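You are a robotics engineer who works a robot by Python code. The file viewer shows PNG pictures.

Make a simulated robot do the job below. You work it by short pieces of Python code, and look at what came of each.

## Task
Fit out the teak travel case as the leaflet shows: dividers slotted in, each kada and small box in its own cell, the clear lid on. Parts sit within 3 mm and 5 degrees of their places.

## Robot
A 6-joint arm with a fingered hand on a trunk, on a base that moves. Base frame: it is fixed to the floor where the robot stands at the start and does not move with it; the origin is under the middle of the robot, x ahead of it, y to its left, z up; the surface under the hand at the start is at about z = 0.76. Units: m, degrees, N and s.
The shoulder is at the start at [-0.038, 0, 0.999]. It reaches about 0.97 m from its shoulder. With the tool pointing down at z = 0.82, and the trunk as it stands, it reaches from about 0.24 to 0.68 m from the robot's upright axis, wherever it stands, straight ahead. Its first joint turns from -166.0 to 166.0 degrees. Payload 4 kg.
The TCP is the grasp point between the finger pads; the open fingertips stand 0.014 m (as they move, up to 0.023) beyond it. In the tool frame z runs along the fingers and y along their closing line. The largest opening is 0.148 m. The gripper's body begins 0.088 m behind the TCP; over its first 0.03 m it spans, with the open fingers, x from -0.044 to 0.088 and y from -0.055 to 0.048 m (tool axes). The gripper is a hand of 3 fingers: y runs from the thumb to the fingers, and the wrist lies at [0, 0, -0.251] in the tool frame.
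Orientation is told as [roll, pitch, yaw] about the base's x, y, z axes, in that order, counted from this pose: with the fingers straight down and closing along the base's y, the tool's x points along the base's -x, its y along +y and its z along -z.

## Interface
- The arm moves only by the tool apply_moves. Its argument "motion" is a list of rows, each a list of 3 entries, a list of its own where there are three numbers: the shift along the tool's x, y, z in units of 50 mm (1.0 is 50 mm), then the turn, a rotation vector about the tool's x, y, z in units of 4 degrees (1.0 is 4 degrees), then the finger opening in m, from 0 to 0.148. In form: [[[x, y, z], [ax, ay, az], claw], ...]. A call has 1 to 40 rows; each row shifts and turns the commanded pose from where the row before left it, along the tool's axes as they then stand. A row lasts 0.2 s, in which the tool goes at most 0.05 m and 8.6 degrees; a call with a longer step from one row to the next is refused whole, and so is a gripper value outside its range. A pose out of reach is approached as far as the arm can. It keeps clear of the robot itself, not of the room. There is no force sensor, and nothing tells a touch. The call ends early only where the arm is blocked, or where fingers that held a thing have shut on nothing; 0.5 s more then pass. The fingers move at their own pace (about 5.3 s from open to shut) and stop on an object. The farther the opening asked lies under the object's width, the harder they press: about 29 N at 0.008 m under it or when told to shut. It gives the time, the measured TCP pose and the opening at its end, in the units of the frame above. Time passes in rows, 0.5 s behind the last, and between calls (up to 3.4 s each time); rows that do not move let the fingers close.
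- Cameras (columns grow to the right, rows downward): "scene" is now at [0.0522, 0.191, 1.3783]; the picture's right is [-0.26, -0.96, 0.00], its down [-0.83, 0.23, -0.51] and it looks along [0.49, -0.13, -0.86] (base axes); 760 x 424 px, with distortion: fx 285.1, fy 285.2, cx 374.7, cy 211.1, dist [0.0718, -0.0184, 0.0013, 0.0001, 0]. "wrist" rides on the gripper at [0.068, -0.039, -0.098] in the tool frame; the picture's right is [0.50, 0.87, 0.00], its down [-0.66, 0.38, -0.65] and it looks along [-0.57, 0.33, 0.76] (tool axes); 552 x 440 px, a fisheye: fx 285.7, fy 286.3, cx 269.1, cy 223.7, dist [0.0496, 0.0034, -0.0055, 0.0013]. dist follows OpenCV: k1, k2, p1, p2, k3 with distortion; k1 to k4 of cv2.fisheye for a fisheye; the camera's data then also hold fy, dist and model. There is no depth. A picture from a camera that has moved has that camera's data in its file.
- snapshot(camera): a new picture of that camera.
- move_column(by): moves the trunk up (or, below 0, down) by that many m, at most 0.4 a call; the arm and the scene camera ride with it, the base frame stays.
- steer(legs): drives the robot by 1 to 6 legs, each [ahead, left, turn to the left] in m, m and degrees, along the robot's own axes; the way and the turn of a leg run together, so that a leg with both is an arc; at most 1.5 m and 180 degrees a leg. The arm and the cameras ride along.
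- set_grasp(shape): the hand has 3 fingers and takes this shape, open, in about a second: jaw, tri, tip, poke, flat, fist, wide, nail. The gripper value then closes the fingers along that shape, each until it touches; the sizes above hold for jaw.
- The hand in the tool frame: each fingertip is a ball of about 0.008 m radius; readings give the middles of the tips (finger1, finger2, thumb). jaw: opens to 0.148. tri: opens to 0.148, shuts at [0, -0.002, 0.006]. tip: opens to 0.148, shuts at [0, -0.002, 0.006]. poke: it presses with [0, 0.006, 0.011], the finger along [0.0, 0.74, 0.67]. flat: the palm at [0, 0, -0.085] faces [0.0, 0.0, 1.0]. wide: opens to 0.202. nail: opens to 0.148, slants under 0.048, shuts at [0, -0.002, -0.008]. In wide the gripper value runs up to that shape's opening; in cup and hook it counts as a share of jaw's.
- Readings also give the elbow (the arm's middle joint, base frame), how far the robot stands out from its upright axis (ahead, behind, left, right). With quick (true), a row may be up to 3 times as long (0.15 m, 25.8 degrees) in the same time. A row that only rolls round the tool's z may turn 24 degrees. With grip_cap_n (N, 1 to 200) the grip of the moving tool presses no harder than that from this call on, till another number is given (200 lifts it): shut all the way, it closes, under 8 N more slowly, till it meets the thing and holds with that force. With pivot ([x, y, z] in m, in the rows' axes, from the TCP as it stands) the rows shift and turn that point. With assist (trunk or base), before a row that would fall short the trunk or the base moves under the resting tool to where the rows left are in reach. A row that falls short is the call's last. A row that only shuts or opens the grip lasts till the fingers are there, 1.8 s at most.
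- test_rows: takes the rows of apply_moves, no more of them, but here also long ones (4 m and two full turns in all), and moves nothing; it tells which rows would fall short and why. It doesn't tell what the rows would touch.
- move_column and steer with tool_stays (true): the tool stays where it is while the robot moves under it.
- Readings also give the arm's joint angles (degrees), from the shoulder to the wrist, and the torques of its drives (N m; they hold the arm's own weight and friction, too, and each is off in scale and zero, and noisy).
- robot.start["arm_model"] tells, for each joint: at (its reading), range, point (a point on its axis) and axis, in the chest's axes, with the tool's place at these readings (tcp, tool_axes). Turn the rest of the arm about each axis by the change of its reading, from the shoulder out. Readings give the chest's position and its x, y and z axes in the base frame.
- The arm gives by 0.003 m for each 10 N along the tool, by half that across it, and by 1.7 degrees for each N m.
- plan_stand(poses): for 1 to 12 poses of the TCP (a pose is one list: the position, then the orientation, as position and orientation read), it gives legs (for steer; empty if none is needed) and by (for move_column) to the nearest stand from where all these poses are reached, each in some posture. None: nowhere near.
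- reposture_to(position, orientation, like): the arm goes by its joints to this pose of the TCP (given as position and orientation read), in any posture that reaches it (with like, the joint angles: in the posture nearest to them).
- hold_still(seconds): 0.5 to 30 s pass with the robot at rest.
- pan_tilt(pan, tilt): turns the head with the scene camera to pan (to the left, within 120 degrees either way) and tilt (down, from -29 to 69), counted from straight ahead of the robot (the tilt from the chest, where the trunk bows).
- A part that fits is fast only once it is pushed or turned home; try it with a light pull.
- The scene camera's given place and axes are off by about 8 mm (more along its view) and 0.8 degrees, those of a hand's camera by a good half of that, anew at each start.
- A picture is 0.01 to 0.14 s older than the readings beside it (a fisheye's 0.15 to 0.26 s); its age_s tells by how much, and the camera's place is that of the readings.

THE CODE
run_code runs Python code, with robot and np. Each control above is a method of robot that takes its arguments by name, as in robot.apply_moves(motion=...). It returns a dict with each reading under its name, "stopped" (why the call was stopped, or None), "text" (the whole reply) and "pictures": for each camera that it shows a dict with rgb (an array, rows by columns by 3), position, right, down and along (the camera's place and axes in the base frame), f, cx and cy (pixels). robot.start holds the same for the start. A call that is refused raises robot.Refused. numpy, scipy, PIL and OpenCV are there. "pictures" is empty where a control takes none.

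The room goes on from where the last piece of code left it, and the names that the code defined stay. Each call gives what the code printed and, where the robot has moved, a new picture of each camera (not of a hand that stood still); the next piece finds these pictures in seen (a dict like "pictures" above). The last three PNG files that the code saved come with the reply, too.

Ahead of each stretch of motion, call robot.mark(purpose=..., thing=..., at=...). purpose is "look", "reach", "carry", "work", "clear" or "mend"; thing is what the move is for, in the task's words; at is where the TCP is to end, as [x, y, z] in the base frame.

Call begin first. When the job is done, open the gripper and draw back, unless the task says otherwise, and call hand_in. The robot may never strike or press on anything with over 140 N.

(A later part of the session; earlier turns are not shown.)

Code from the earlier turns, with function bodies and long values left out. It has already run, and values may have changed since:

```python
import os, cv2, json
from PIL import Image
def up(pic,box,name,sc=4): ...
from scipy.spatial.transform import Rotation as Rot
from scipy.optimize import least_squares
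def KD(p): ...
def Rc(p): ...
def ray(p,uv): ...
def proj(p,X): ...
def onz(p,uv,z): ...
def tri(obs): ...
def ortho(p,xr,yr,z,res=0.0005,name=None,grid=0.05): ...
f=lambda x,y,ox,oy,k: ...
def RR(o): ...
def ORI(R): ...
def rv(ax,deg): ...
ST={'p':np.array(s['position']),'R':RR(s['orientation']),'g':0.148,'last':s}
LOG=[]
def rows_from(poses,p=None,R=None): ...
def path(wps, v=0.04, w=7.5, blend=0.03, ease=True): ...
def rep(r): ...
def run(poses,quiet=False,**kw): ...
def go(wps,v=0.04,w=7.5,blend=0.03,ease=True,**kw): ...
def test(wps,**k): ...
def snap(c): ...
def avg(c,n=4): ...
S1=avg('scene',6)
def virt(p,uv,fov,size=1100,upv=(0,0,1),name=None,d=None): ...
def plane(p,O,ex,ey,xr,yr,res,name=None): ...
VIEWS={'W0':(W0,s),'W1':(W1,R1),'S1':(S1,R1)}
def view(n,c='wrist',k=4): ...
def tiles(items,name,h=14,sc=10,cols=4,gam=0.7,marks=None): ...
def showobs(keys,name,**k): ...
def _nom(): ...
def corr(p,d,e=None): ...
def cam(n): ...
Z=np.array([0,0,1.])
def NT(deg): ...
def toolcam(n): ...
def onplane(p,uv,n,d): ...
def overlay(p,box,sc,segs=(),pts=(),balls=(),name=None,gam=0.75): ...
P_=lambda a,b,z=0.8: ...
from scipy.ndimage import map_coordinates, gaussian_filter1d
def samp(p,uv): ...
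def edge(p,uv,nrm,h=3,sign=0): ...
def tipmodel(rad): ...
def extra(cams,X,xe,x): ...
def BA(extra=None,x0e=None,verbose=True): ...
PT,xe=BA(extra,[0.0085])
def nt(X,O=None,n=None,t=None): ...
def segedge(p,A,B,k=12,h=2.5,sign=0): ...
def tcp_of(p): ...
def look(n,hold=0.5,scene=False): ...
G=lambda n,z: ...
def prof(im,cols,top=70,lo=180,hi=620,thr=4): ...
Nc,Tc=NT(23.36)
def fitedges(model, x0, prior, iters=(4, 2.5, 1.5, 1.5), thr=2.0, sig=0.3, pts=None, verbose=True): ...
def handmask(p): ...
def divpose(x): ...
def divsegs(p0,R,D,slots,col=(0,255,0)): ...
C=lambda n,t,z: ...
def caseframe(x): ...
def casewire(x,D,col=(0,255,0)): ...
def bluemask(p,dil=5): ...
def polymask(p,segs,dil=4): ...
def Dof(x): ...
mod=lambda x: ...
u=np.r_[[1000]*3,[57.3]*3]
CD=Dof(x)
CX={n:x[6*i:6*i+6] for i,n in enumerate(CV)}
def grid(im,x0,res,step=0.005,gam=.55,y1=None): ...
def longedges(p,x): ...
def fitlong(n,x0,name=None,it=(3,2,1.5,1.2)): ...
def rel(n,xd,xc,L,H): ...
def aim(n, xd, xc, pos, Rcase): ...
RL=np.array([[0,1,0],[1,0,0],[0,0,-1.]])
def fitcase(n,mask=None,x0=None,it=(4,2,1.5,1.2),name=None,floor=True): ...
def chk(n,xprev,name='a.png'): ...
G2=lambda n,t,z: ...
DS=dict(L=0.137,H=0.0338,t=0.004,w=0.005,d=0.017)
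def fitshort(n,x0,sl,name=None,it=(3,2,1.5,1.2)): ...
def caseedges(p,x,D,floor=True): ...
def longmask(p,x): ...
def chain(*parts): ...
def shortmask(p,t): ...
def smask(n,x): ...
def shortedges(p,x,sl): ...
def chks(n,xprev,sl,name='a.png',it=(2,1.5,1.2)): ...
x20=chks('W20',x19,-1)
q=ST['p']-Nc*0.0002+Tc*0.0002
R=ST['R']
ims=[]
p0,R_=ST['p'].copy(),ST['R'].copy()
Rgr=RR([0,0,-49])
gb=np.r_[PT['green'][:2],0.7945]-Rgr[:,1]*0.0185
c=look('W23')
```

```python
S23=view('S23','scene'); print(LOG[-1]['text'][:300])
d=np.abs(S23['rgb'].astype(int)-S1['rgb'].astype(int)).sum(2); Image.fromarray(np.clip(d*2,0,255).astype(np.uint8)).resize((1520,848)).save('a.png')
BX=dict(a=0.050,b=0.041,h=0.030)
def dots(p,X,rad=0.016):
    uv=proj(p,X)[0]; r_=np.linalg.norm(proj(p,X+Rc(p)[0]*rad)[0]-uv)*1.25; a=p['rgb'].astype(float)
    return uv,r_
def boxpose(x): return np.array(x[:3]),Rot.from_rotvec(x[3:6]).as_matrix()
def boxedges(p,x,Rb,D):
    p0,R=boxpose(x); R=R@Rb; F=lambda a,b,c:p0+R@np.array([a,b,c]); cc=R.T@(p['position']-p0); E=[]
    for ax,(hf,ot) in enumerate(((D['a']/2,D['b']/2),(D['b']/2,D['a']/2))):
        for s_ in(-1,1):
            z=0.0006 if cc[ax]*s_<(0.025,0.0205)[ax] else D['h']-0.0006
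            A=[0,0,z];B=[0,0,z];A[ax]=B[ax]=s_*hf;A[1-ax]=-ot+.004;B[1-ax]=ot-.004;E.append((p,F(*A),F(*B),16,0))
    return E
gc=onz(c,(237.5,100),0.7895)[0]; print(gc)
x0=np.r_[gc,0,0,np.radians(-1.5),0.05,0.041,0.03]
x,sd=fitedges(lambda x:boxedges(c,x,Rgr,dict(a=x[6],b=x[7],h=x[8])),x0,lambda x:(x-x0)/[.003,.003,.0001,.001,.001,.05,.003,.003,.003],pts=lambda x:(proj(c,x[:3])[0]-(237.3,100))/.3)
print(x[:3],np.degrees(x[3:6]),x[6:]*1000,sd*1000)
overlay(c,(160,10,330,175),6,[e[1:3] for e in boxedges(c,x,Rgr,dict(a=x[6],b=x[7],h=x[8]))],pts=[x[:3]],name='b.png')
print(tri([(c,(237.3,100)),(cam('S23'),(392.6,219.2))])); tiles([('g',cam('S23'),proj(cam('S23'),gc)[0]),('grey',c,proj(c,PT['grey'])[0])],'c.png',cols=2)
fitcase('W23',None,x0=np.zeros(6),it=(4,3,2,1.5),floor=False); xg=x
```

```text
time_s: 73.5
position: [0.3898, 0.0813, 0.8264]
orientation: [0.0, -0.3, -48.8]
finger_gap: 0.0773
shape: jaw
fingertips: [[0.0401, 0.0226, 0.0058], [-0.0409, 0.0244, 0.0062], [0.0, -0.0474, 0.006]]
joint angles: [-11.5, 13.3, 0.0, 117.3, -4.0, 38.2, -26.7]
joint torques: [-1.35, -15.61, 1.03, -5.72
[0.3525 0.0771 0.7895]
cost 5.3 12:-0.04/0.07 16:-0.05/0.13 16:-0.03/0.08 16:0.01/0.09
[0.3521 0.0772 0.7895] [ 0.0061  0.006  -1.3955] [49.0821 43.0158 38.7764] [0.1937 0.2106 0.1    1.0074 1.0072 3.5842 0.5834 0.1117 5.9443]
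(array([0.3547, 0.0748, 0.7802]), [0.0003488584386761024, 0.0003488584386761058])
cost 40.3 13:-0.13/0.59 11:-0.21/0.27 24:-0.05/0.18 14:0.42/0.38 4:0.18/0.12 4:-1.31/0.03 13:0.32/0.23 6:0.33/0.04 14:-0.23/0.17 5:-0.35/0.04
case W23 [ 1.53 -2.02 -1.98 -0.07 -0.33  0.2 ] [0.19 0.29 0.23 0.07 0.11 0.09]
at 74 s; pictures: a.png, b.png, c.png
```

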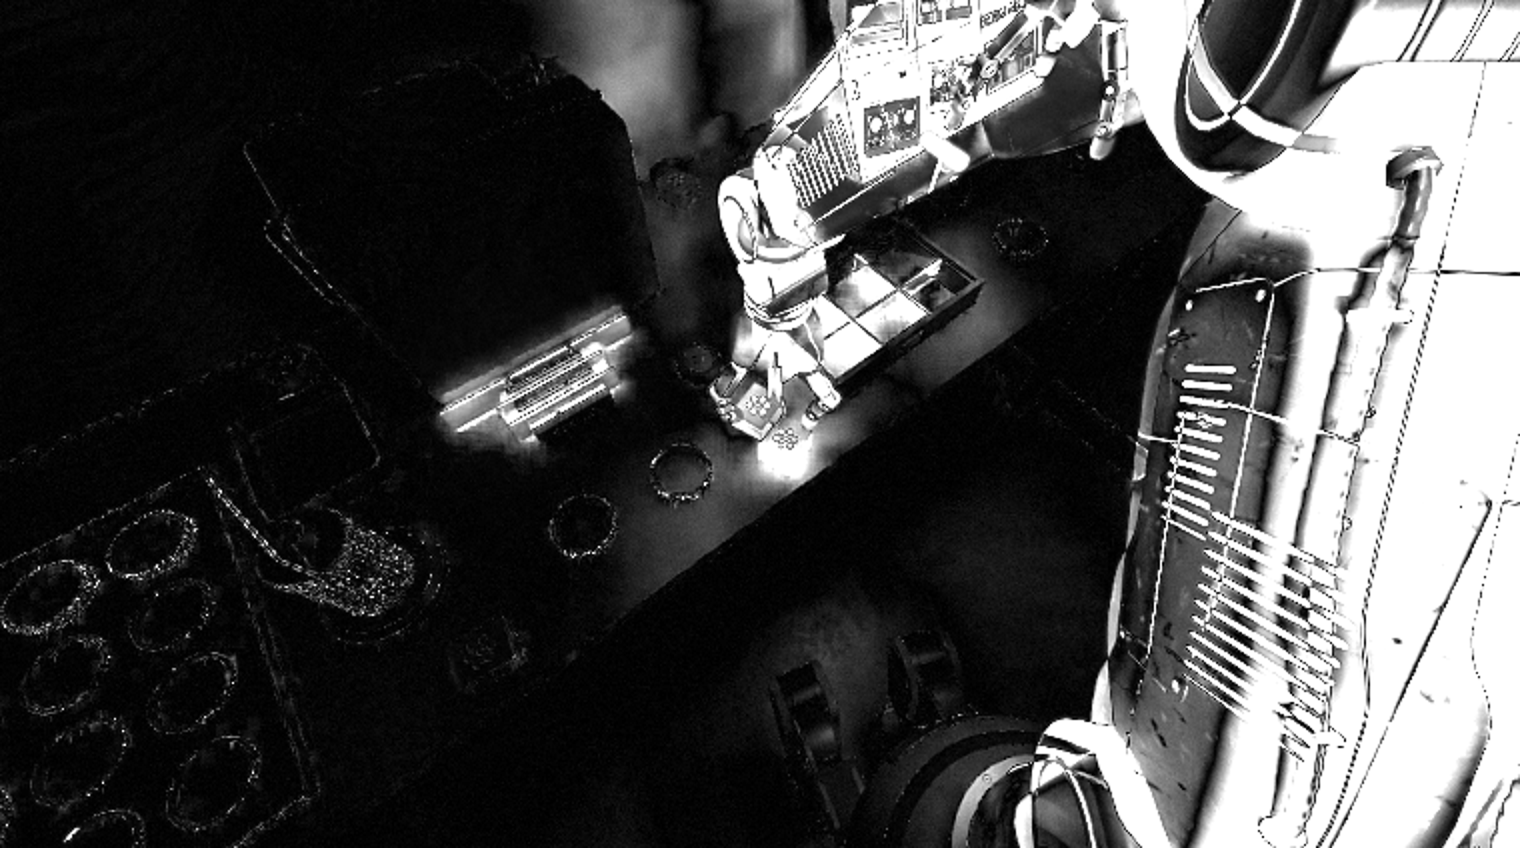

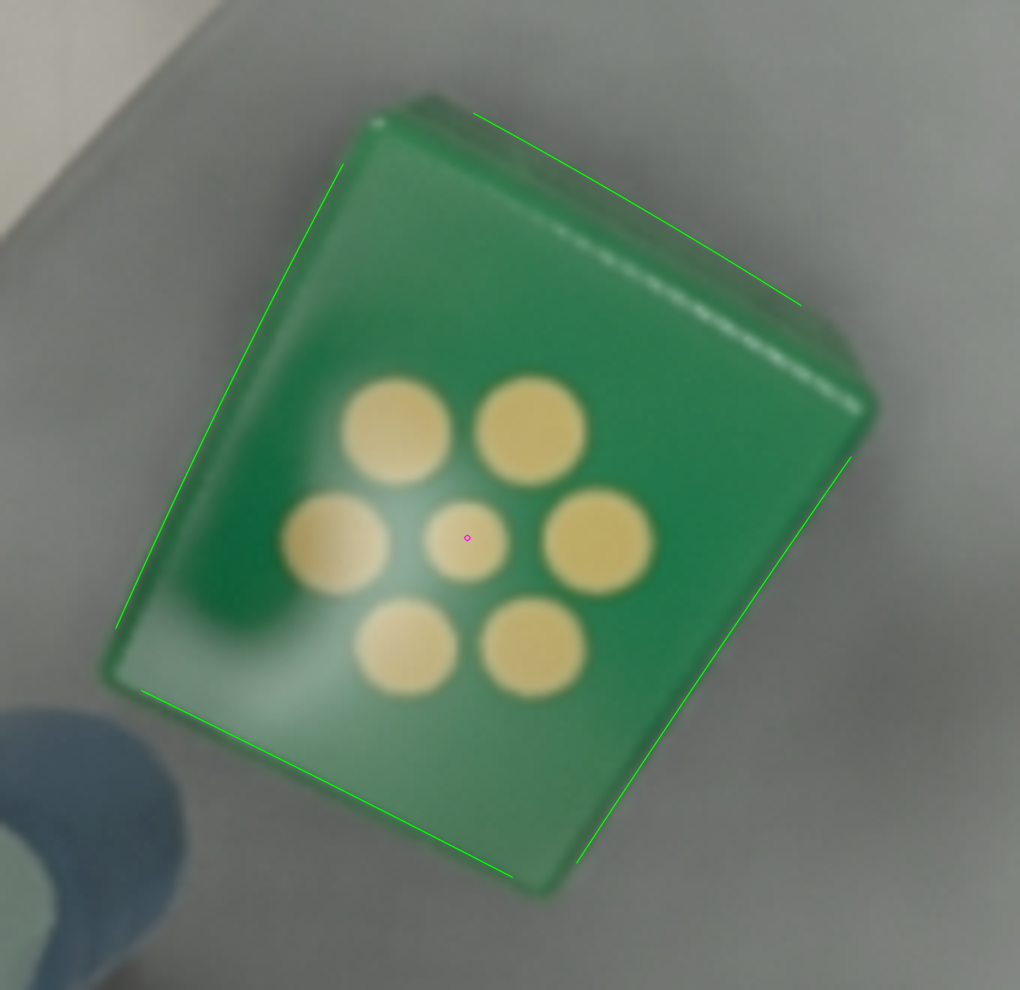

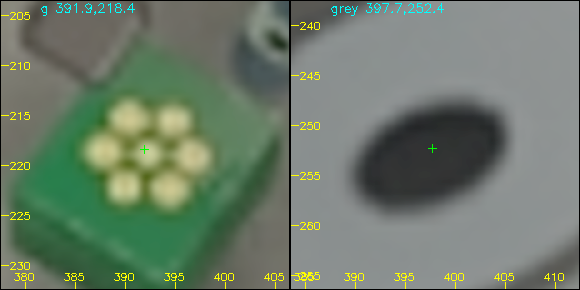

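```python
def finddots(p,p0,R,rr):
    # centroids (pixels) of the 7 dots near their predicted places; R: box axes (z down)
    res=0.0002; im=plane(p,p0,R[:,0],R[:,1],(-.022,.022),(-.022,.022),res).astype(float); A,B=np.meshgrid(np.arange(-.022,.022,res),np.arange(.022,-.022,-res))
    M=np.array([[0,0]]+[[rr*np.cos(k*np.pi/3),rr*np.sin(k*np.pi/3)] for k in range(6)]); out=[]
    th=np.linspace(0,2*np.pi,24,endpoint=False); cs=np.c_[np.cos(th),np.sin(th)]
    for i,m in enumerate(M):
        rad=rr*(0.305 if i==0 else 0.405); cen=m.copy()
        for h in(3,1.5):
            X=p0+(cen+rad*cs)@R[:,:2].T; uv=proj(p,X); nr=proj(p,p0+(cen+rad*1.05*cs)@R[:,:2].T)-uv; sc=np.linalg.norm(nr,axis=1); nr/=sc[:,None]
            e,w=edge(p,uv,nr,max(1.0,min(h,sc.mean()*20*.4)),-1); ok=w>2
            if ok.sum()<10: break
            Y=((onplane(p,e[ok],R[:,2],p0@R[:,2])-p0)@R)[:,:2]
            o=least_squares(lambda z:(np.linalg.norm(Y-z[:2],axis=1)-z[2])/1e-4,np.r_[cen,rad],x_scale=1e-3,loss='cauchy'); cen,rad=o.x[:2],o.x[2]
        if ok.sum()>=18 and np.mean(np.abs(o.fun)<2.5)>.75: out.append((i,proj(p,p0+R[:,:2]@cen)[0]))
    return out
UM=np.array([[0,0,0]]+[[np.cos(k*np.pi/3),np.sin(k*np.pi/3),0] for k in range(6)])
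def flatdots(p,p0,R,rr=0.0102):
    for _ in range(3):
        D=finddots(p,p0,R,rr); Y=((onplane(p,[d[1] for d in D],R[:,2],p0@R[:,2])-p0)@R)[:,:2]; z=Y[:,0]+1j*Y[:,1]; m=np.array([UM[d[0],0]+1j*UM[d[0],1] for d in D])
        k,b=np.linalg.lstsq(np.c_[m,np.ones(len(m))],z,rcond=None)[0]; p0=p0+R[:,:2]@[b.real,b.imag]; R=R@rv(Z,np.degrees(np.angle(k))); rr=abs(k)
    return p0,R,rr,len(D),np.abs(z-k*m-b).max()*1000
for n,P0 in(('W0',PT['green']),('W13',PT['green']),('W23',gc)):
    a=flatdots(cam(n),np.r_[P0[:2],0.7895],Rgr); print(n,a[0],ORI(a[1]),a[2:],cam(n)['position'][2]-0.7895)
a23=a
Image.fromarray(np.hstack([grid(plane(cam(n),P0,-R_[:,0],R_[:,1],(-.035,.035),(-.03,.03),.0001),-.035,.0001,.005,.8,.03) for n,P0,R_ in(('W23',a23[0],a23[1]),('W0',np.r_[PT['green'][:2],.7895],Rgr))])).save('a.png')
Image.fromarray(np.hstack([grid(plane(cam(n),np.r_[PT['green'][:2],.7895]+Rgr[:,0]*0.025,-Rgr[:,1],Z,(-.035,.035),(-.04,.01),.0001),-.035,.0001,.005,.6,.01) for n in('W13',)]+[grid(plane(cam('W19'),np.r_[PT['green'][:2],.7895]-Rgr[:,0]*0.025,Rgr[:,1],Z,(-.035,.035),(-.04,.01),.0001),-.035,.0001,.005,.6,.01)])).save('b.png')
```

```text
W0 [0.4037 0.0941 0.7895] [  0.     0.   -48.89] (np.float64(0.010106806423326295), 7, np.float64(0.12995794843529682)) 0.3101291663366127
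W13 [0.4043 0.0963 0.7895] [  0.       0.     -48.7728] (np.float64(0.010281429646534012), 5, np.float64(0.18095473848362403)) 0.12597381130785423
W23 [0.3523 0.077  0.7895] [  0.       0.     -50.2276] (np.float64(0.010067422005929643), 7, np.float64(0.07197721190526278)) 0.13037626015276393
at 74 s; pictures: a.png, b.png
```

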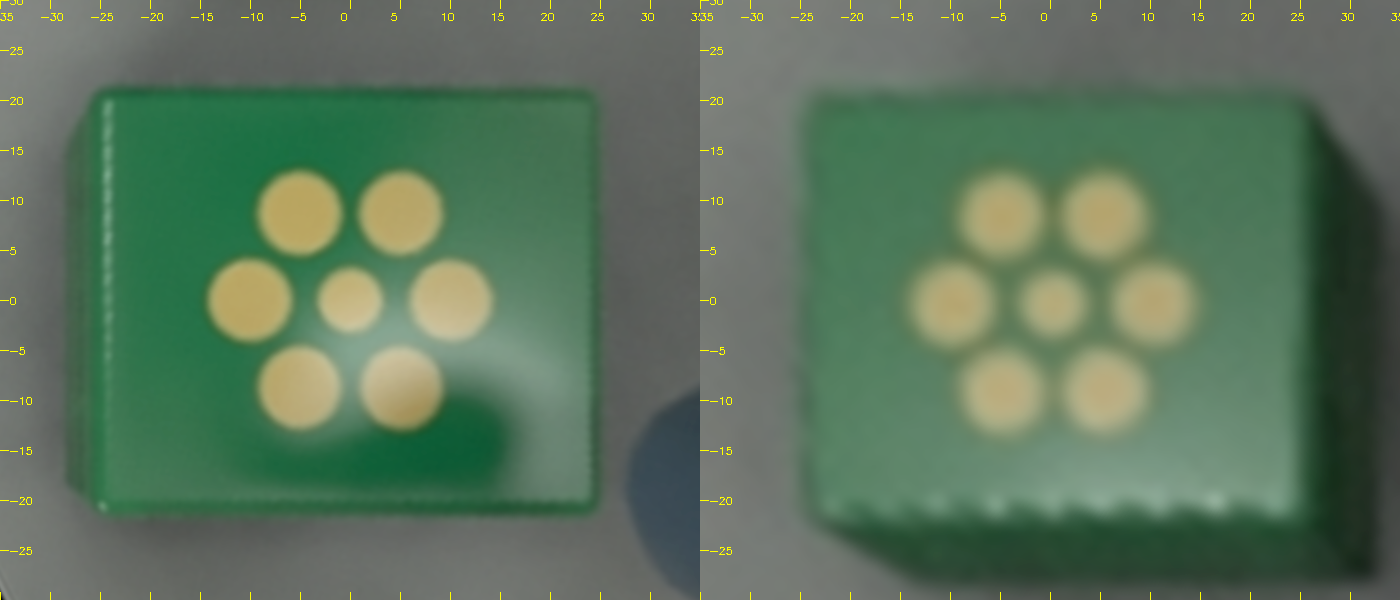

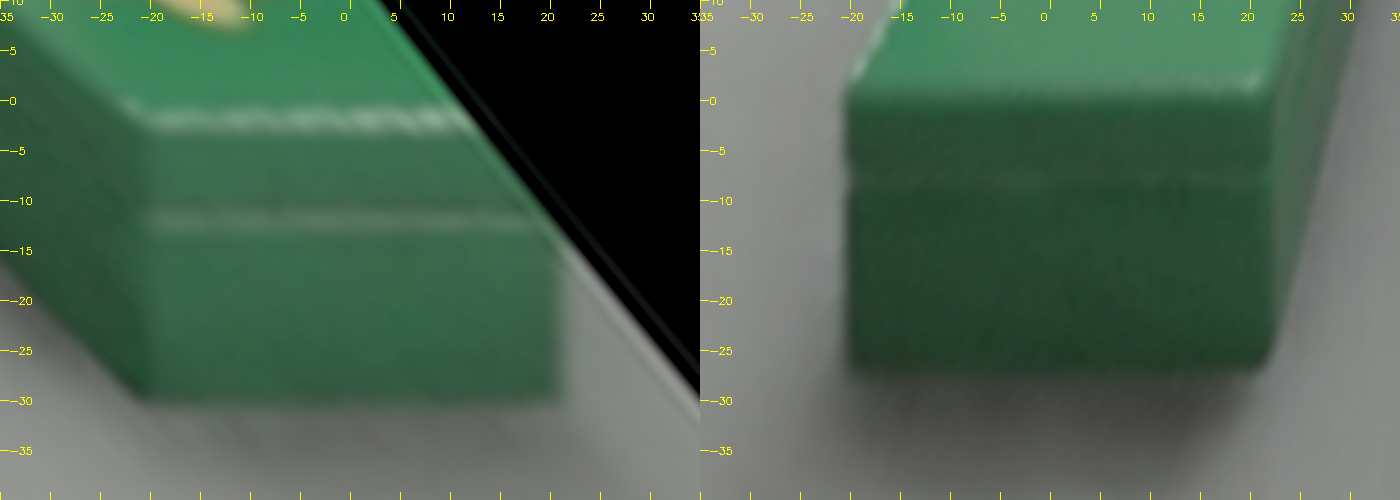

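```python
BX=dict(a=0.050,b=0.042,h=0.028); RD=0.01008
def boxgrasp(n,P0,R_):
    c=cam(n); p0,R,rr,k,e=flatdots(c,P0,R_); p0=c['position']+(p0-c['position'])*RD/rr; print('box',p0,ORI(R),rr,k,e)
    q,Rt=tcp_of(VIEWS[n][0]); tgt=p0-R[:,1]*0.0187+Z*(0.0042-0.0003)
    return ST['p']+tgt-q, RR([0,0,ORI(R)[2]+ORI(ST['R'])[2]-ORI(Rt)[2]])
gb,Rgr2=boxgrasp('W23',a23[0],a23[1]); print(gb,ORI(Rgr2))
robot.mark(purpose='reach',thing='green box',at=gb.tolist())
r=run(chain(([(gb+Z*0.022,Rgr2,0.078),(gb,Rgr2,0.074)],dict(v=0.016,blend=0.012)),[(gb,Rgr2,0.053)]*2),grip_cap_n=12)
c=look('W24',0); overlay(c,(130,60,430,330),4,name='a.png')
def boxin(n,x0=None):
    p=toolcam(n); x=np.r_[0,0.0187,0.004,0,0,0] if x0 is None else np.array(x0)
    for _ in range(3):
        D=finddots(p,*boxpose(x),RD); uv=np.array([d[1] for d in D]); M=UM[[d[0] for d in D]]*RD
        o=least_squares(lambda x:np.r_[(proj(p,x[:3]+M@boxpose(x)[1].T)-uv).ravel()/.15,x[3:5]/.03],x,x_scale=1e-3,loss='soft_l1'); x=o.x
    print('box in hand',(x*u).round(2),(np.sqrt(np.diag(np.linalg.pinv(o.jac.T@o.jac)))*u).round(2),len(D),'cost %.1f'%o.cost); return x
xb=boxin('W24')
```

```text
box [0.3524 0.077  0.7893] [  0.       0.     -50.2276] 0.010067422009000335 7 0.07197722014083399
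[0.3388 0.0662 0.7942] [  0.       0.     -50.2446]
t 77.4 stopped None pos [0.34, 0.0658, 0.7947] ori [0.2, -0.2, -49.9] gap 0.0541
  cmd [0.3388 0.0662 0.7942] [  0.       0.     -50.2446] err mm [ 1.2 -0.4  0.5]
  tips [[0.032, 0.0187, 0.0062], [-0.0321, 0.0188, 0.0064], [0.0002, -0.0344, 0.0059]] 
  q [-10.4, 11.6, 0.0, 128.2, -4.6, 28.8, -25.9] tq [-0.93, -13.48, 1.18, -4.4, 0.08, -0.24, -0.05] base [-0.0005, 0.0036, -0.2] trunk [-0.148, 0.169]
W24 tcp [0.3396 0.0661 0.7954] [  0.2   -0.39 -50.01] err mm [ 0.82 -0.13  1.16] rot err [-0.17 -0.4   0.23] gap 0.0541 tips [[0.032, 0.0187, 0.0062], [-0.0321, 0.0188, 0.0064], [0.0002, -0.0344, 0.0059]]
Traceback (most recent call last):
  File "code46", line 16, in <module>
    xb=boxin('W24')
  File "code46", line 14, in boxin
    o=least_squares(lambda x:np.r_[(proj(p,x[:3]+M@boxpose(x)[1].T)-uv).ravel()/.15,x[3:5]/.03],x,x_scale=1e-3,loss='soft_l1'); x=o.x
  File "code46", line 14, in <lambda>
    o=least_squares(lambda x:np.r_[(proj(p,x[:3]+M@boxpose(x)[1].T)-uv).ravel()/.15,x[3:5]/.03],x,x_scale=1e-3,loss='soft_l1'); x=o.x
                                    ~~~~~~~~~~~~~~~~~~~~~~~~~~~~~~~^~~
ValueError: operands could not be broadcast together with shapes (0,2) (0,)
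at 78 s; pictures: scene, wrist, a.png
```

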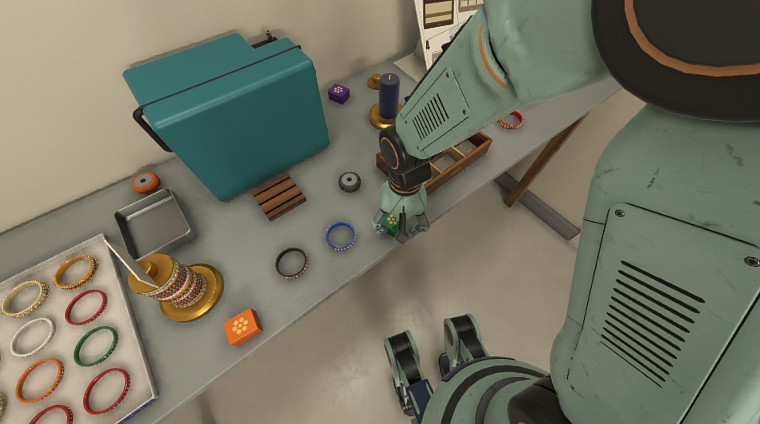

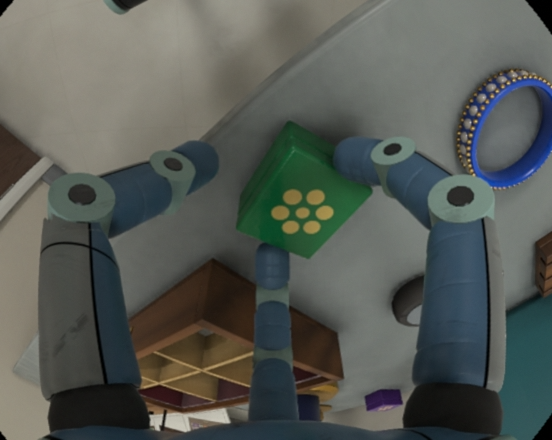

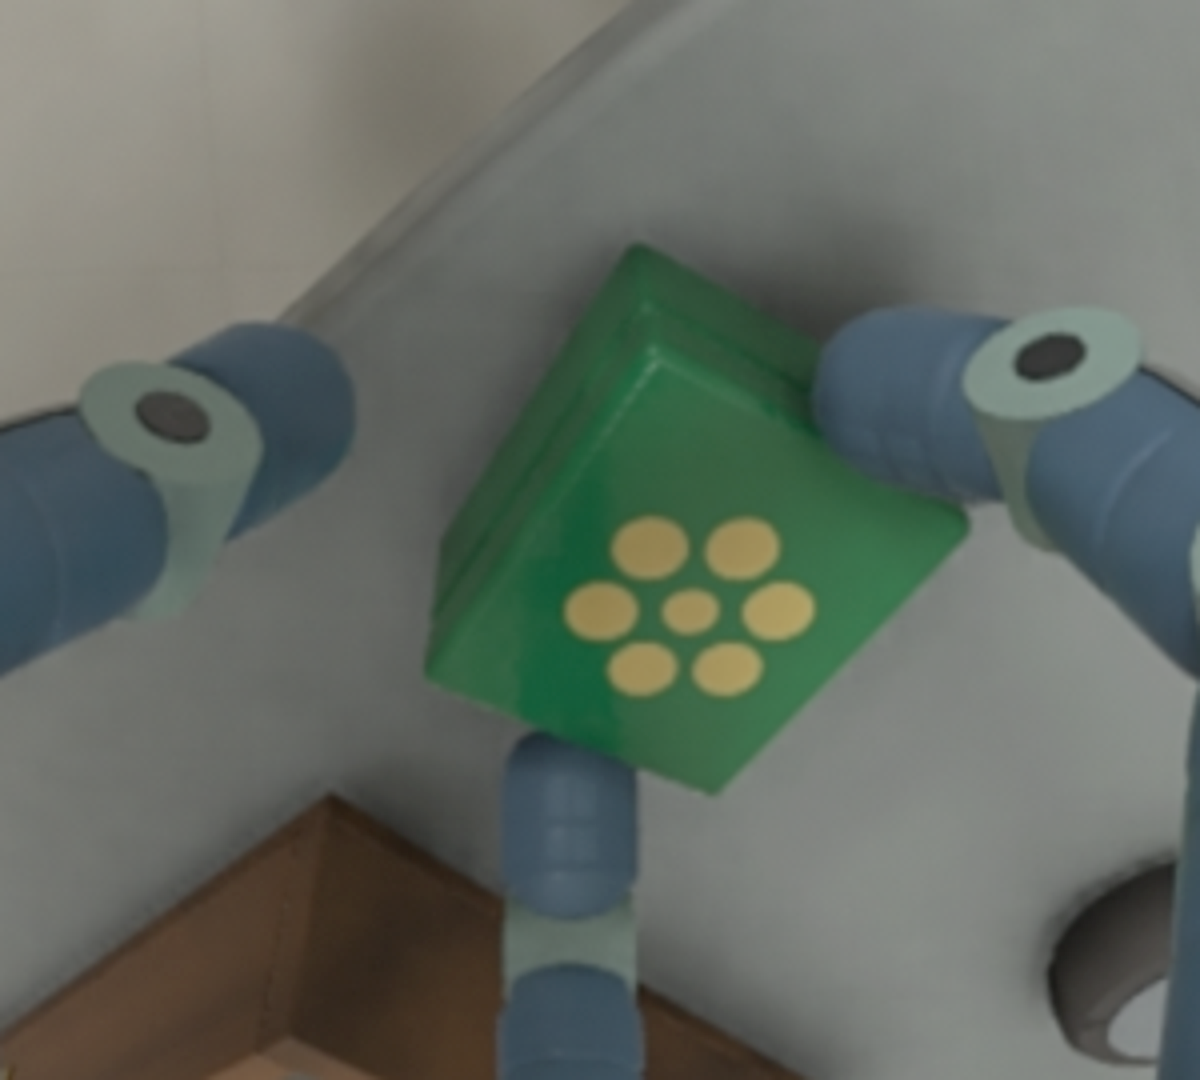

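```python
def blobs(p,uv,r_=45):
    a=p['rgb'].astype(float); R_,G_,B_=a[...,0],a[...,1],a[...,2]
    m=((R_>G_*0.97)&(G_>R_*0.74)&(G_-B_>0.2*G_)&(R_>60)).astype(np.uint8); k,lab,st,ce=cv2.connectedComponentsWithStats(cv2.erode(m,np.ones((2,2),np.uint8)))
    return np.array([ce[i]-.5 for i in range(1,k) if 15<st[i,4]<900 and np.linalg.norm(ce[i]-uv)<r_])
def boxin(n,x0=None):
    p=toolcam(n); x=np.r_[0,0.0187,0.004,0,0,0] if x0 is None else np.array(x0)
    B=blobs(p,proj(p,x[:3])[0]); pr=proj(p,x[:3]+UM*RD@boxpose(x)[1].T)
    if len(B)==7:
        pr+=B.mean(0)-pr.mean(0); uv=np.array([B[np.linalg.norm(B-k,axis=1).argmin()] for k in pr])
        x=least_squares(lambda x:np.r_[(proj(p,x[:3]+UM*RD@boxpose(x)[1].T)-uv).ravel()/.3,x[3:5]/.05],x,x_scale=1e-3).x
    else: print('blobs',len(B))
    for _ in range(3):
        D=finddots(p,*boxpose(x),RD); uv=np.array([d[1] for d in D]); M=UM[[d[0] for d in D]]*RD
        o=least_squares(lambda x:np.r_[(proj(p,x[:3]+M@boxpose(x)[1].T)-uv).ravel()/.1,x[3:5]/.03],x,x_scale=1e-3,loss='soft_l1'); x=o.x
    print('box in hand',(x*u).round(2),(np.sqrt(np.diag(np.linalg.pinv(o.jac.T@o.jac)))*u).round(2),len(D),'cost %.1f'%o.cost); return x
def boxwire(p0,R,col=(255,255,0)):
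    F=lambda a,b,c:p0+R@np.array([a*BX['a']/2,b*BX['b']/2,0.0003+c*BX['h']]); K=[(1,1),(-1,1),(-1,-1),(1,-1)]
    return [(F(*K[i],z),F(*K[(i+1)%4],z),col) for i in range(4) for z in(0,1)]+[(F(*k,0),F(*k,1),col) for k in K]
print(proj(toolcam('W24'),[0,0.0187,0.004]))
xb=boxin('W24')
overlay(toolcam('W24'),(220,105,400,300),5,boxwire(*boxpose(xb)),balls=[(t,0.0085) for t in r['fingertips']],name='a.png');
```

```text
[[307.6488 216.0099]]
box in hand [-0.58 16.28  5.6   0.37  0.36 -0.05] [0.17 0.14 0.27 0.31 0.32 0.15] 7 cost 0.8
at 78 s; pictures: a.png
```

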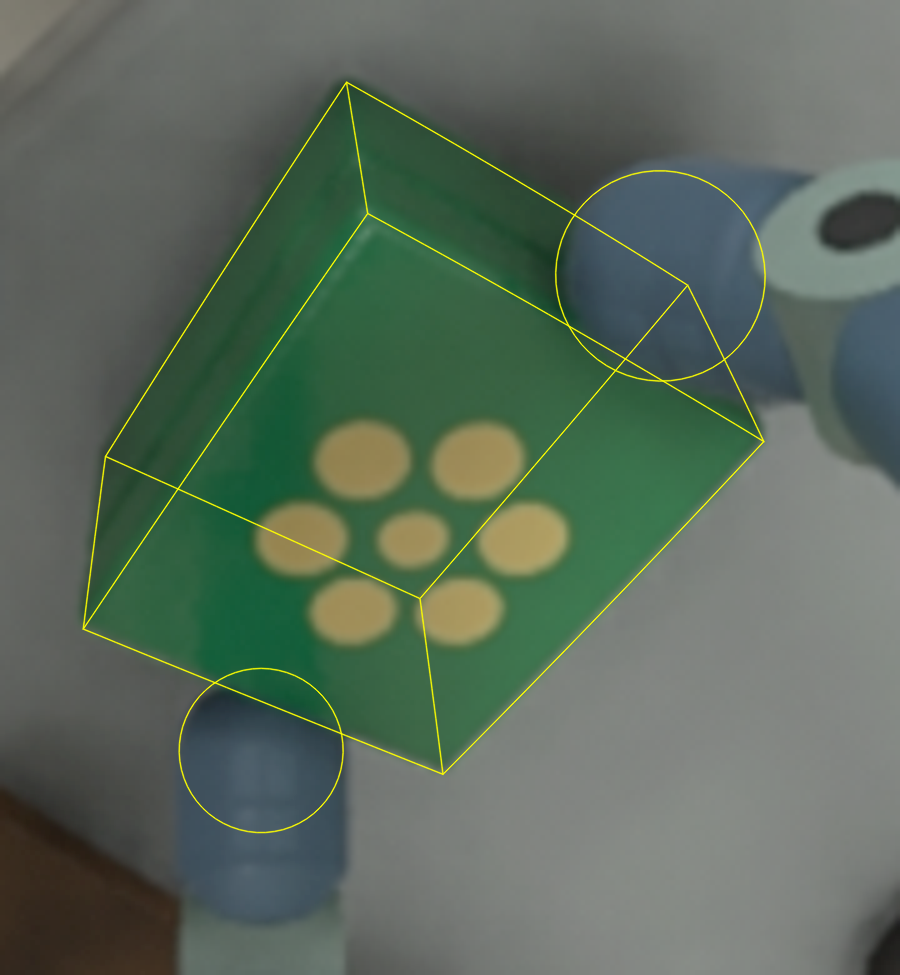

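```python
NB=-(0.0651+0.0152)/2; NK=(0.0651-0.0112)/2; TS=0.0807
robot.mark(purpose='carry',thing='green box',at=C(NB-0.0165,TS,0.8155).tolist())
r=go([(ST['p']+Z*0.010,ST['R'],0.053)],v=0.005)
c=look('W25',0); xb2=boxin('W25',xb)
```

```text
t 78.9 stopped None pos [0.3391, 0.0651, 0.8054] ori [0.1, -0.2, -49.9] gap 0.0539
  cmd [0.3388 0.0662 0.8042] [  0.       0.     -50.2446] err mm [ 0.3 -1.1  1.2]
  tips [[0.0318, 0.0179, 0.0064], [-0.0313, 0.0168, 0.0068], [0.0002, -0.0344, 0.0059]] 
  q [-10.5, 10.3, 0.0, 127.9, -4.4, 30.4, -26.0] tq [-0.72, -13.81, 0.78, -5.05, 0.11, 0.03, -0.11] base [-0.0005, 0.0036, -0.2] trunk [-0.148, 0.169]
W25 tcp [0.3395 0.0656 0.8039] [  0.17  -0.34 -49.91] err mm [ 0.78 -0.57 -0.32] rot err [-0.16 -0.35  0.33] gap 0.0539 tips [[0.0318, 0.0179, 0.0064], [-0.0313, 0.0168, 0.0068], [0.0002, -0.0344, 0.0059]]
box in hand [-0.36 14.92  5.21  0.41  0.88 -0.26] [0.18 0.15 0.3  0.33 0.33 0.16] 7 cost 1.5
at 79 s; pictures: scene, wrist
```

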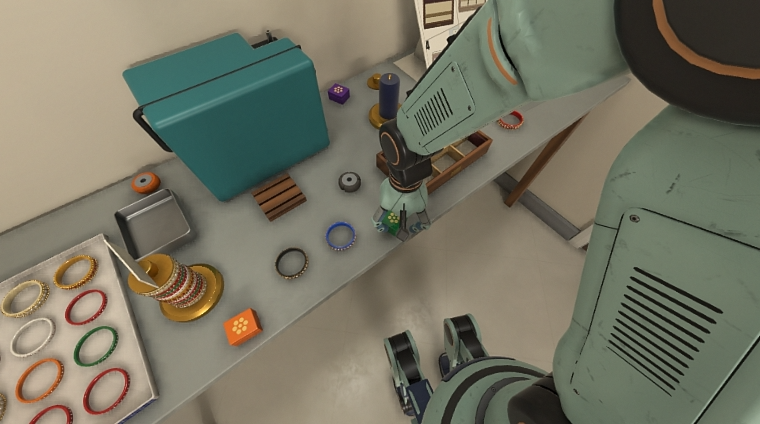

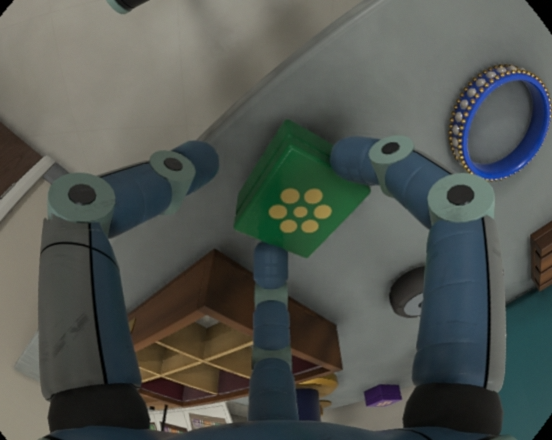

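```python
Rbx=RR([0,0,23.25-90]); h=C(NB-0.0165,TS+0.001,0.846)
r=go([(np.r_[ST['p'][:2],0.858]+Nc*0.006,ST['R'],0.053),(h+Z*0.014,Rbx,0.053),(h,Rbx,0.053)],v=0.02,blend=0.025)
def gridmask(p): return longmask(p,np.zeros(6))|shortmask(p,-.0405)|shortmask(p,.0405)
def fingermask(n):
    p=toolcam(n); tips=np.array(VIEWS[n][1]['fingertips']); m=np.zeros((440,552),np.uint8)
    for t,d in zip(tips,tipmodel(1.)):
        d=np.r_[d[:2],0]; r_=t@d; J=[t,d*np.interp(r_,[.008,.02,.063,.082],[.023,.0303,.065,.078])+[0,0,-.016],d*np.interp(r_,[.008,.02,.047,.063,.082],[.046,.05,.064,.069,.066])+[0,0,np.interp(r_,[.008,.02,.063,.082],[-.04,-.0414,-.051,-.049])],d*0.036+[0,0,-.085]]
        for a,b in zip(J[:-1],J[1:]):
            for X in np.linspace(a,b,12):
                uv=proj(p,X)[0]; cv2.circle(m,(int(uv[0]),int(uv[1])),int(286*0.013/np.linalg.norm(X-p['position']))+3,1,-1)
    return m>0
def boxrel(n,xb):
    q,R=tcp_of(VIEWS[n][0]); p0,Rd=boxpose(xb); O,B=caseframe(CX[n]); top=B.T@(q+R@p0-O); M=B.T@R@Rd
    print('box top centre',(top*1000).round(2),'mid',((top+M[:,2]*.014)*1000).round(2),'turn',np.degrees(Rot.from_matrix(M@RL.T).as_rotvec()).round(2),'tcp',(B.T@(q-O)*1000).round(2)); return top,M,B.T@(q-O)
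def chkb(n,xprev,hold=0.5):
    c=look(n,hold); xb=boxin(n,xprev)
    fitcase(n,fingermask(n)|gridmask(c)|polymask(toolcam(n),boxwire(*boxpose(xb))),x0=np.zeros(6),it=(5,3,2,1.5,1.2),name='a.png',floor=False); return xb,boxrel(n,xb)
xb3,rl=chkb('W26',xb2)
```

```text
t 81.8 stopped None pos [0.4303, -0.034, 0.8468] ori [-0.1, -0.2, -66.8] gap 0.0541
  cmd [ 0.4299 -0.0336  0.846 ] [  0.     0.   -66.75] err mm [ 0.4 -0.4  0.8]
  tips [[0.0307, 0.0167, 0.0058], [-0.0304, 0.0187, 0.0064], [0.0002, -0.0344, 0.0059]] 
  q [4.4, 15.0, 0.0, 109.2, 0.8, 44.4, -28.1] tq [-0.66, -16.96, 0.94, -5.93, 0.01, -0.17, -0.04] base [-0.0005, 0.0036, -0.2] trunk [-0.148, 0.169]
W26 tcp [ 0.4291 -0.0341  0.8464] [ -0.08  -0.26 -66.64] err mm [-0.84 -0.47  0.35] rot err [-0.27 -0.03  0.11] gap 0.0541 tips [[0.0312, 0.0178, 0.0059], [-0.0311, 0.0176, 0.0057], [0.0002, -0.0344, 0.0059]]
box in hand [-0.37 14.86  4.98  0.71  1.03 -0.31] [0.17 0.14 0.27 0.31 0.31 0.15] 7 cost 1.1
cost 24.8 14:0.16/0.35 10:-0.11/0.42 18:-0.11/0.08 10:0.14/0.52 13:-0.22/0.28 5:0.03/0.09 6:0.02/0.35 -
case W26 [ 1.42  2.21 -1.79  0.75 -0.15  1.01] [0.14 0.17 0.34 0.13 0.16 0.06]
box top centre [-42.68  80.23  34.25] mid [-42.91  80.24  20.25] turn [ 0.03  0.94 -0.71] tcp [-57.5   80.95  39.28]
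at 82 s; pictures: scene, wrist, a.png
```

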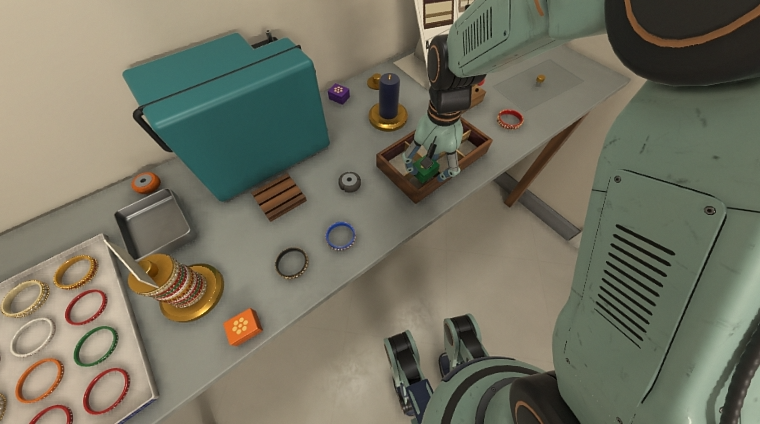

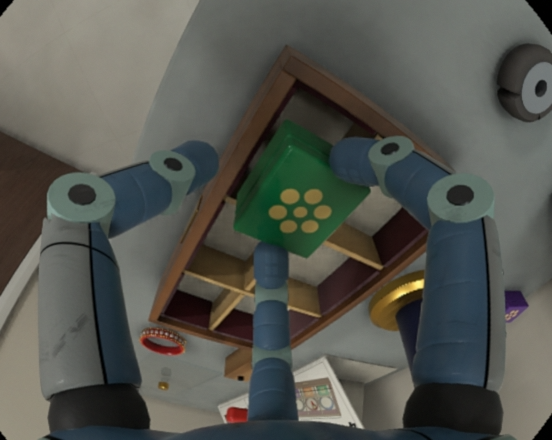

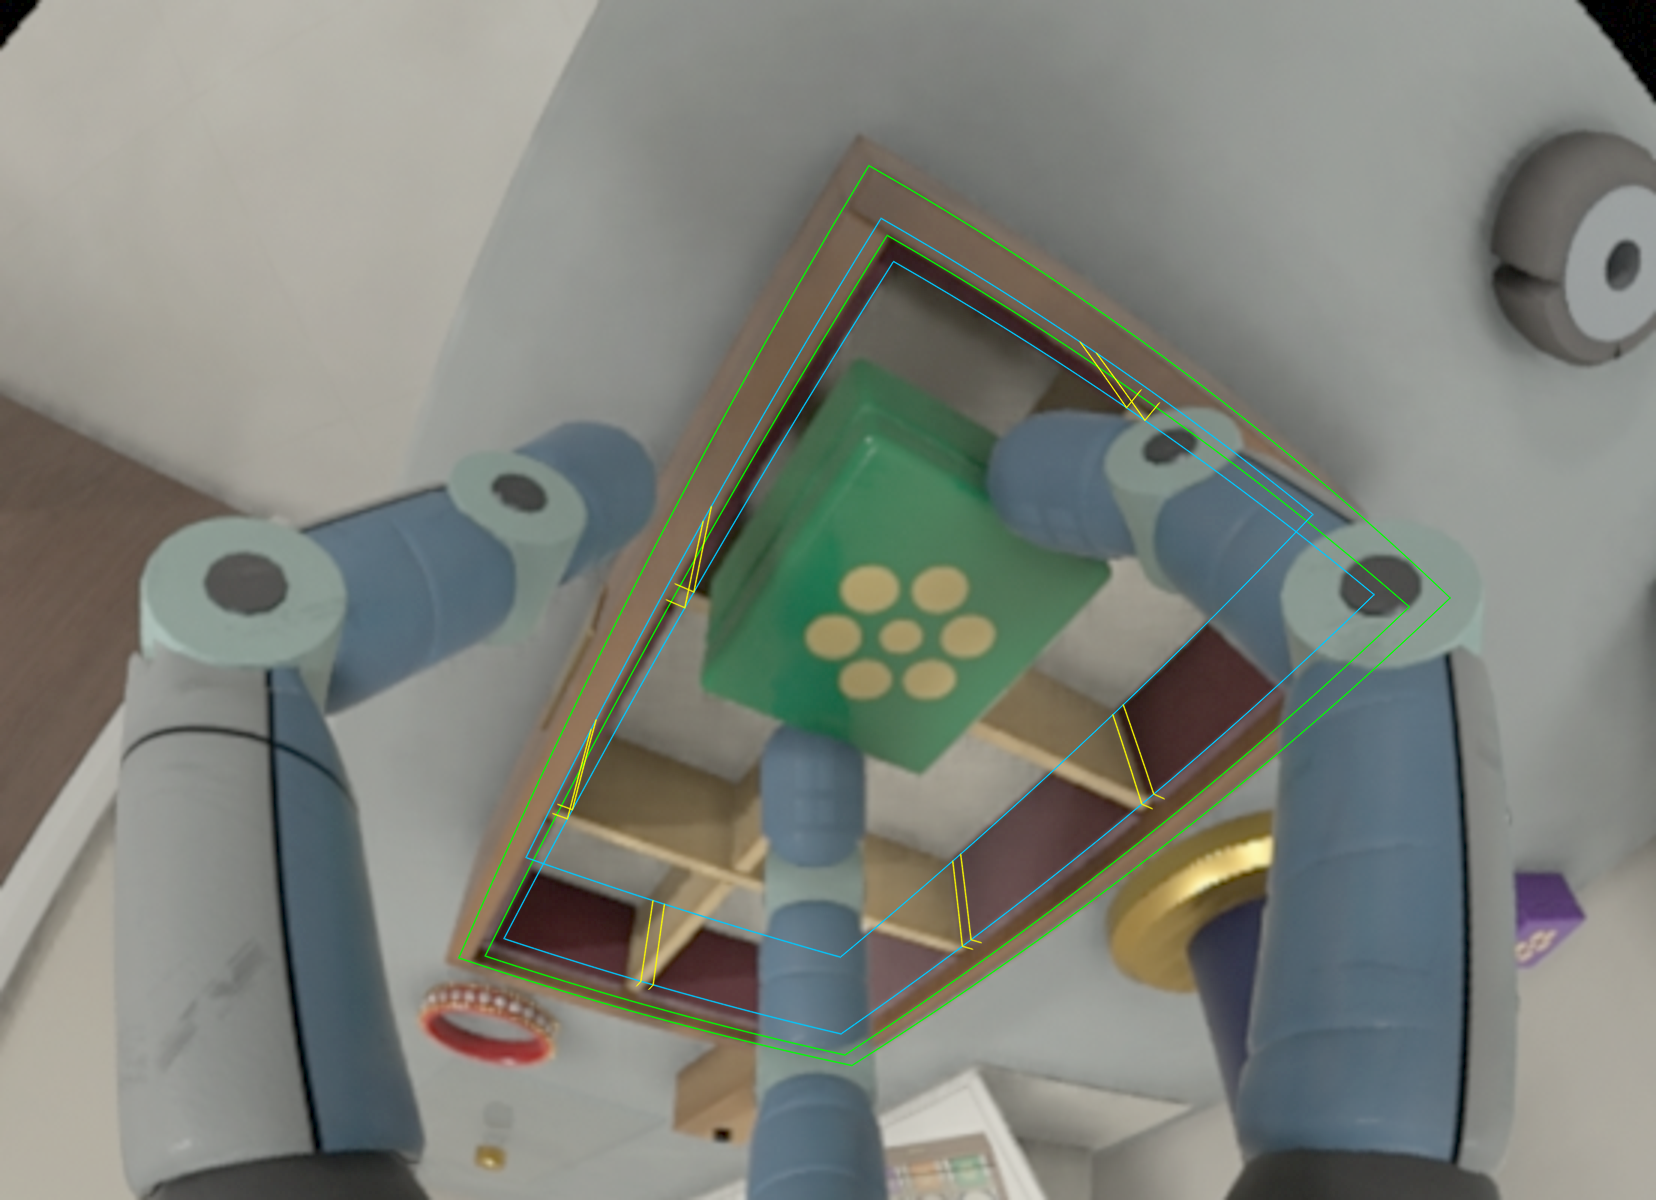

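```python
from scipy.ndimage import gaussian_filter
def caseboxes():
    W,L,w,l,h1,hf,ht=[CD[k] for k in('W','L','w','l','h1','hf','ht')]; B=[]
    for s_ in(-1,1):
        B+=[((s_*(W-w),-L,-ht),(s_*W,L,0)),((-W,s_*(L-w),-ht),(W,s_*L,0)),((s_*(W-w-l),-L+w,-hf),(s_*(W-w),L-w,-h1)),((-W+w,s_*(L-w-l),-hf),(W-w,s_*(L-w),-h1)),((-W+w,s_*CD['ts']-.002,-hf),(W-w,s_*CD['ts']+.002,-h1))]
    B.append(((CD['ns']-.002,-L+w,-hf),(CD['ns']+.002,L-w,-h1))); B=np.array(B); return B.min(1),B.max(1)
def hit(o,D,lo,hi):
    with np.errstate(all='ignore'):
        a=(lo[None]-o)/D[:,None]; b=(hi[None]-o)/D[:,None]
    t0=np.minimum(a,b).max(2); t1=np.maximum(a,b).min(2); t=np.where((t1>t0)&(t0>0),t0,np.inf); return t.min(1),t.argmin(1)
def casesamples(cc):
    W,L,w,l,h1,hf,ht=[CD[k] for k in('W','L','w','l','h1','hf','ht')]; S_=[]; I=np.eye(3)
    def add(ax,val,z,ext,side,ch,need=None):
        v=np.arange(-ext,ext,.004); X=np.zeros((len(v),3)); X[:,ax]=val; X[:,1-ax]=v; X[:,2]=z
        S_.append((X,np.tile(I[1-ax],(len(v),1)),np.tile(side,(len(v),1)),np.full(len(v),ch),np.full(len(v),len(S_)),np.full(len(v),need is not None)))
    for ax,hf_,ot in((0,W,L),(1,L,W)):
        for s_ in(-1,1):
            d=cc[ax]*s_; e=I[ax]*s_
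            if d<hf_-.001: add(ax,s_*hf_,0,ot-.003,-e,1)
            if d>hf_-w-.003: add(ax,s_*(hf_-w),0,ot-.014,e,0)
            if d<hf_-.04: add(ax,s_*(hf_-w-l),-hf,ot-.016,-e,0,1)
            if hf_-w-l<d: add(ax,s_*(hf_-w-l),-h1,ot-.016,-e,0,1)
    for e in(-1,1):
        add(0,CD['ns']+e*.002,-h1,L-.016,-I[0]*e,2)
        for s_ in(-1,1): add(1,s_*CD['ts']+e*.002,-h1,W-.016,-I[1]*e,2)
    X,Tn,Sd,ch,gid,need=[np.concatenate(k) for k in zip(*S_)]; lo,hi=caseboxes()
    ok=hit(cc,X-cc,lo+1e-4,hi-1e-4)[0]>.999
    ok&=~((ch==2)&(np.abs(X[:,0]-CD['ns'])<.006)&(np.abs(np.abs(X[:,1])-CD['ts'])<.006))
    D=X+Sd*.003-cc; t=hit(cc,D,lo,hi)[0]; tf=(-hf-cc[2])/D[:,2]; ok&=~need|(tf<t)
    return X[ok],Tn[ok],Sd[ok],ch[ok],gid[ok]
def fitcase2(n,mask=None,x0=None,rng=0.004,name=None,p=None,yawr=0.4):
    p=cam(n) if p is None else p; a=p['rgb'].astype(np.float32); H_,W_=a.shape[:2]
    M=bluemask(p,3) if W_==552 else np.zeros((H_,W_),bool)
    if mask is not None: M=M|mask
    CH=[a.mean(2),(a[...,0]-a[...,2])*.8-a.mean(2)*.25,(a[...,1]-a[...,2])*.7+a.mean(2)*.5]
    x0=np.r_[.0005,.0004,.0002,0,0,np.radians(-.08)] if x0 is None else np.array(x0); O,B=caseframe(x0); X,Tn,Sd,ch,gid=casesamples(B.T@(p['position']-O))
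    def P(x,Y): O,B=caseframe(x); return proj(p,O+Y@B.T)
    uv=P(x0,X); d=P(x0,X+Tn*1e-4)-uv; d/=np.linalg.norm(d,axis=1)[:,None]; nr=np.c_[-d[:,1],d[:,0]]; nr*=np.sign(((P(x0,X+Sd*1e-4)-uv)*nr).sum(1))[:,None]
    GX=np.stack([gaussian_filter(k,.7,order=(0,1)) for k in CH]); GY=np.stack([gaussian_filter(k,.7,order=(1,0)) for k in CH]); GX[:,M]=0; GY[:,M]=0
    def g(uv,order=1):
        co=[np.broadcast_to(ch,uv.shape[:-1]),uv[...,1],uv[...,0]]; return map_coordinates(GX,co,order=1)*nr[:,0]+map_coordinates(GY,co,order=1)*nr[:,1]
    J=np.stack([(P(x0+np.eye(6)[k]*1e-4,X)-uv)/1e-4 for k in range(6)]); st=np.linspace(-rng,rng,13)
    Dx=np.array([[i,j,k,0,0,np.radians(w)] for i in st for j in st for k in np.linspace(-.003,.003,9) for w in(-yawr,0,yawr)])
    sc=np.concatenate([np.tanh(g(uv+np.einsum('ck,kpd->cpd',Dx[i:i+500],J))/8).sum(1) for i in range(0,len(Dx),500)]); x=x0+Dx[sc.argmax()]
    for h in(2,1.5,1.2):
        uv=P(x,X); t=np.arange(-h-.75,h+.76,.125); G=gaussian_filter1d(g(uv+t[:,None,None]*nr),3,axis=0); G[np.abs(t)>h]=-9; i=G.argmax(0); ok=(G.max(0)>2.5)&(np.abs(t[i])<h-.15); e=uv+t[i][:,None]*nr
        wt=1/np.sqrt(np.maximum(1,np.bincount(gid[ok],minlength=gid.max()+1)/6))[gid]
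        f_=lambda x:((P(x,X)-e)*nr).sum(1)
        o=least_squares(lambda x:np.r_[(f_(x)*wt)[ok]/.25,(x-x0)/[.005,.005,.003,.002,.002,.01]],x,x_scale=1e-3,loss='soft_l1',f_scale=.7); x=o.x
    print('case',n,(x*u).round(2),(np.sqrt(np.diag(np.linalg.pinv(o.jac.T@o.jac)))*u).round(2),'pts',ok.sum(),'med res %.2f'%np.median(np.abs(f_(x)[ok]))); CX[n]=x
    if name: overlay(p,(60,0,500,400),3,casewire(x,CD)[:16],name=name,gam=.6)
    return x
def chkb(n,xprev,hold=0.5,new=True,x0=None):
    c=look(n,hold) if new else cam(n); xb=boxin(n,xprev)
    fitcase2(n,fingermask(n)|polymask(toolcam(n),boxwire(*boxpose(xb))),name='a.png',x0=x0); return xb,boxrel(n,xb)
xb3,rl=chkb('W26',xb2,new=False)
fitcase2('W23',fingermask('W23')); fitcase2('W22',fingermask('W22'));
```

```text
box in hand [-0.37 14.86  4.98  0.71  1.03 -0.31] [0.17 0.14 0.27 0.31 0.31 0.15] 7 cost 1.1
case W26 [-0.49  1.21 -0.73 -0.22  0.01 -0.03] [0.06 0.09 0.15 0.07 0.06 0.04] pts 282 med res 0.20
box top centre [-42.31  79.85  34.42] mid [-42.5   80.09  20.43] turn [1.   0.78 0.34] tcp [-57.16  80.22  39.42]
case W23 [ 0.08  1.27 -0.54 -0.04  0.07 -0.22] [0.31 0.57 0.32 0.1  0.1  0.14] pts 170 med res 0.20
case W22 [ 0.23 -1.03 -0.02  0.22 -0.13 -0.18] [0.04 0.05 0.05 0.04 0.05 0.03] pts 269 med res 0.31
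at 82 s; pictures: a.png
```

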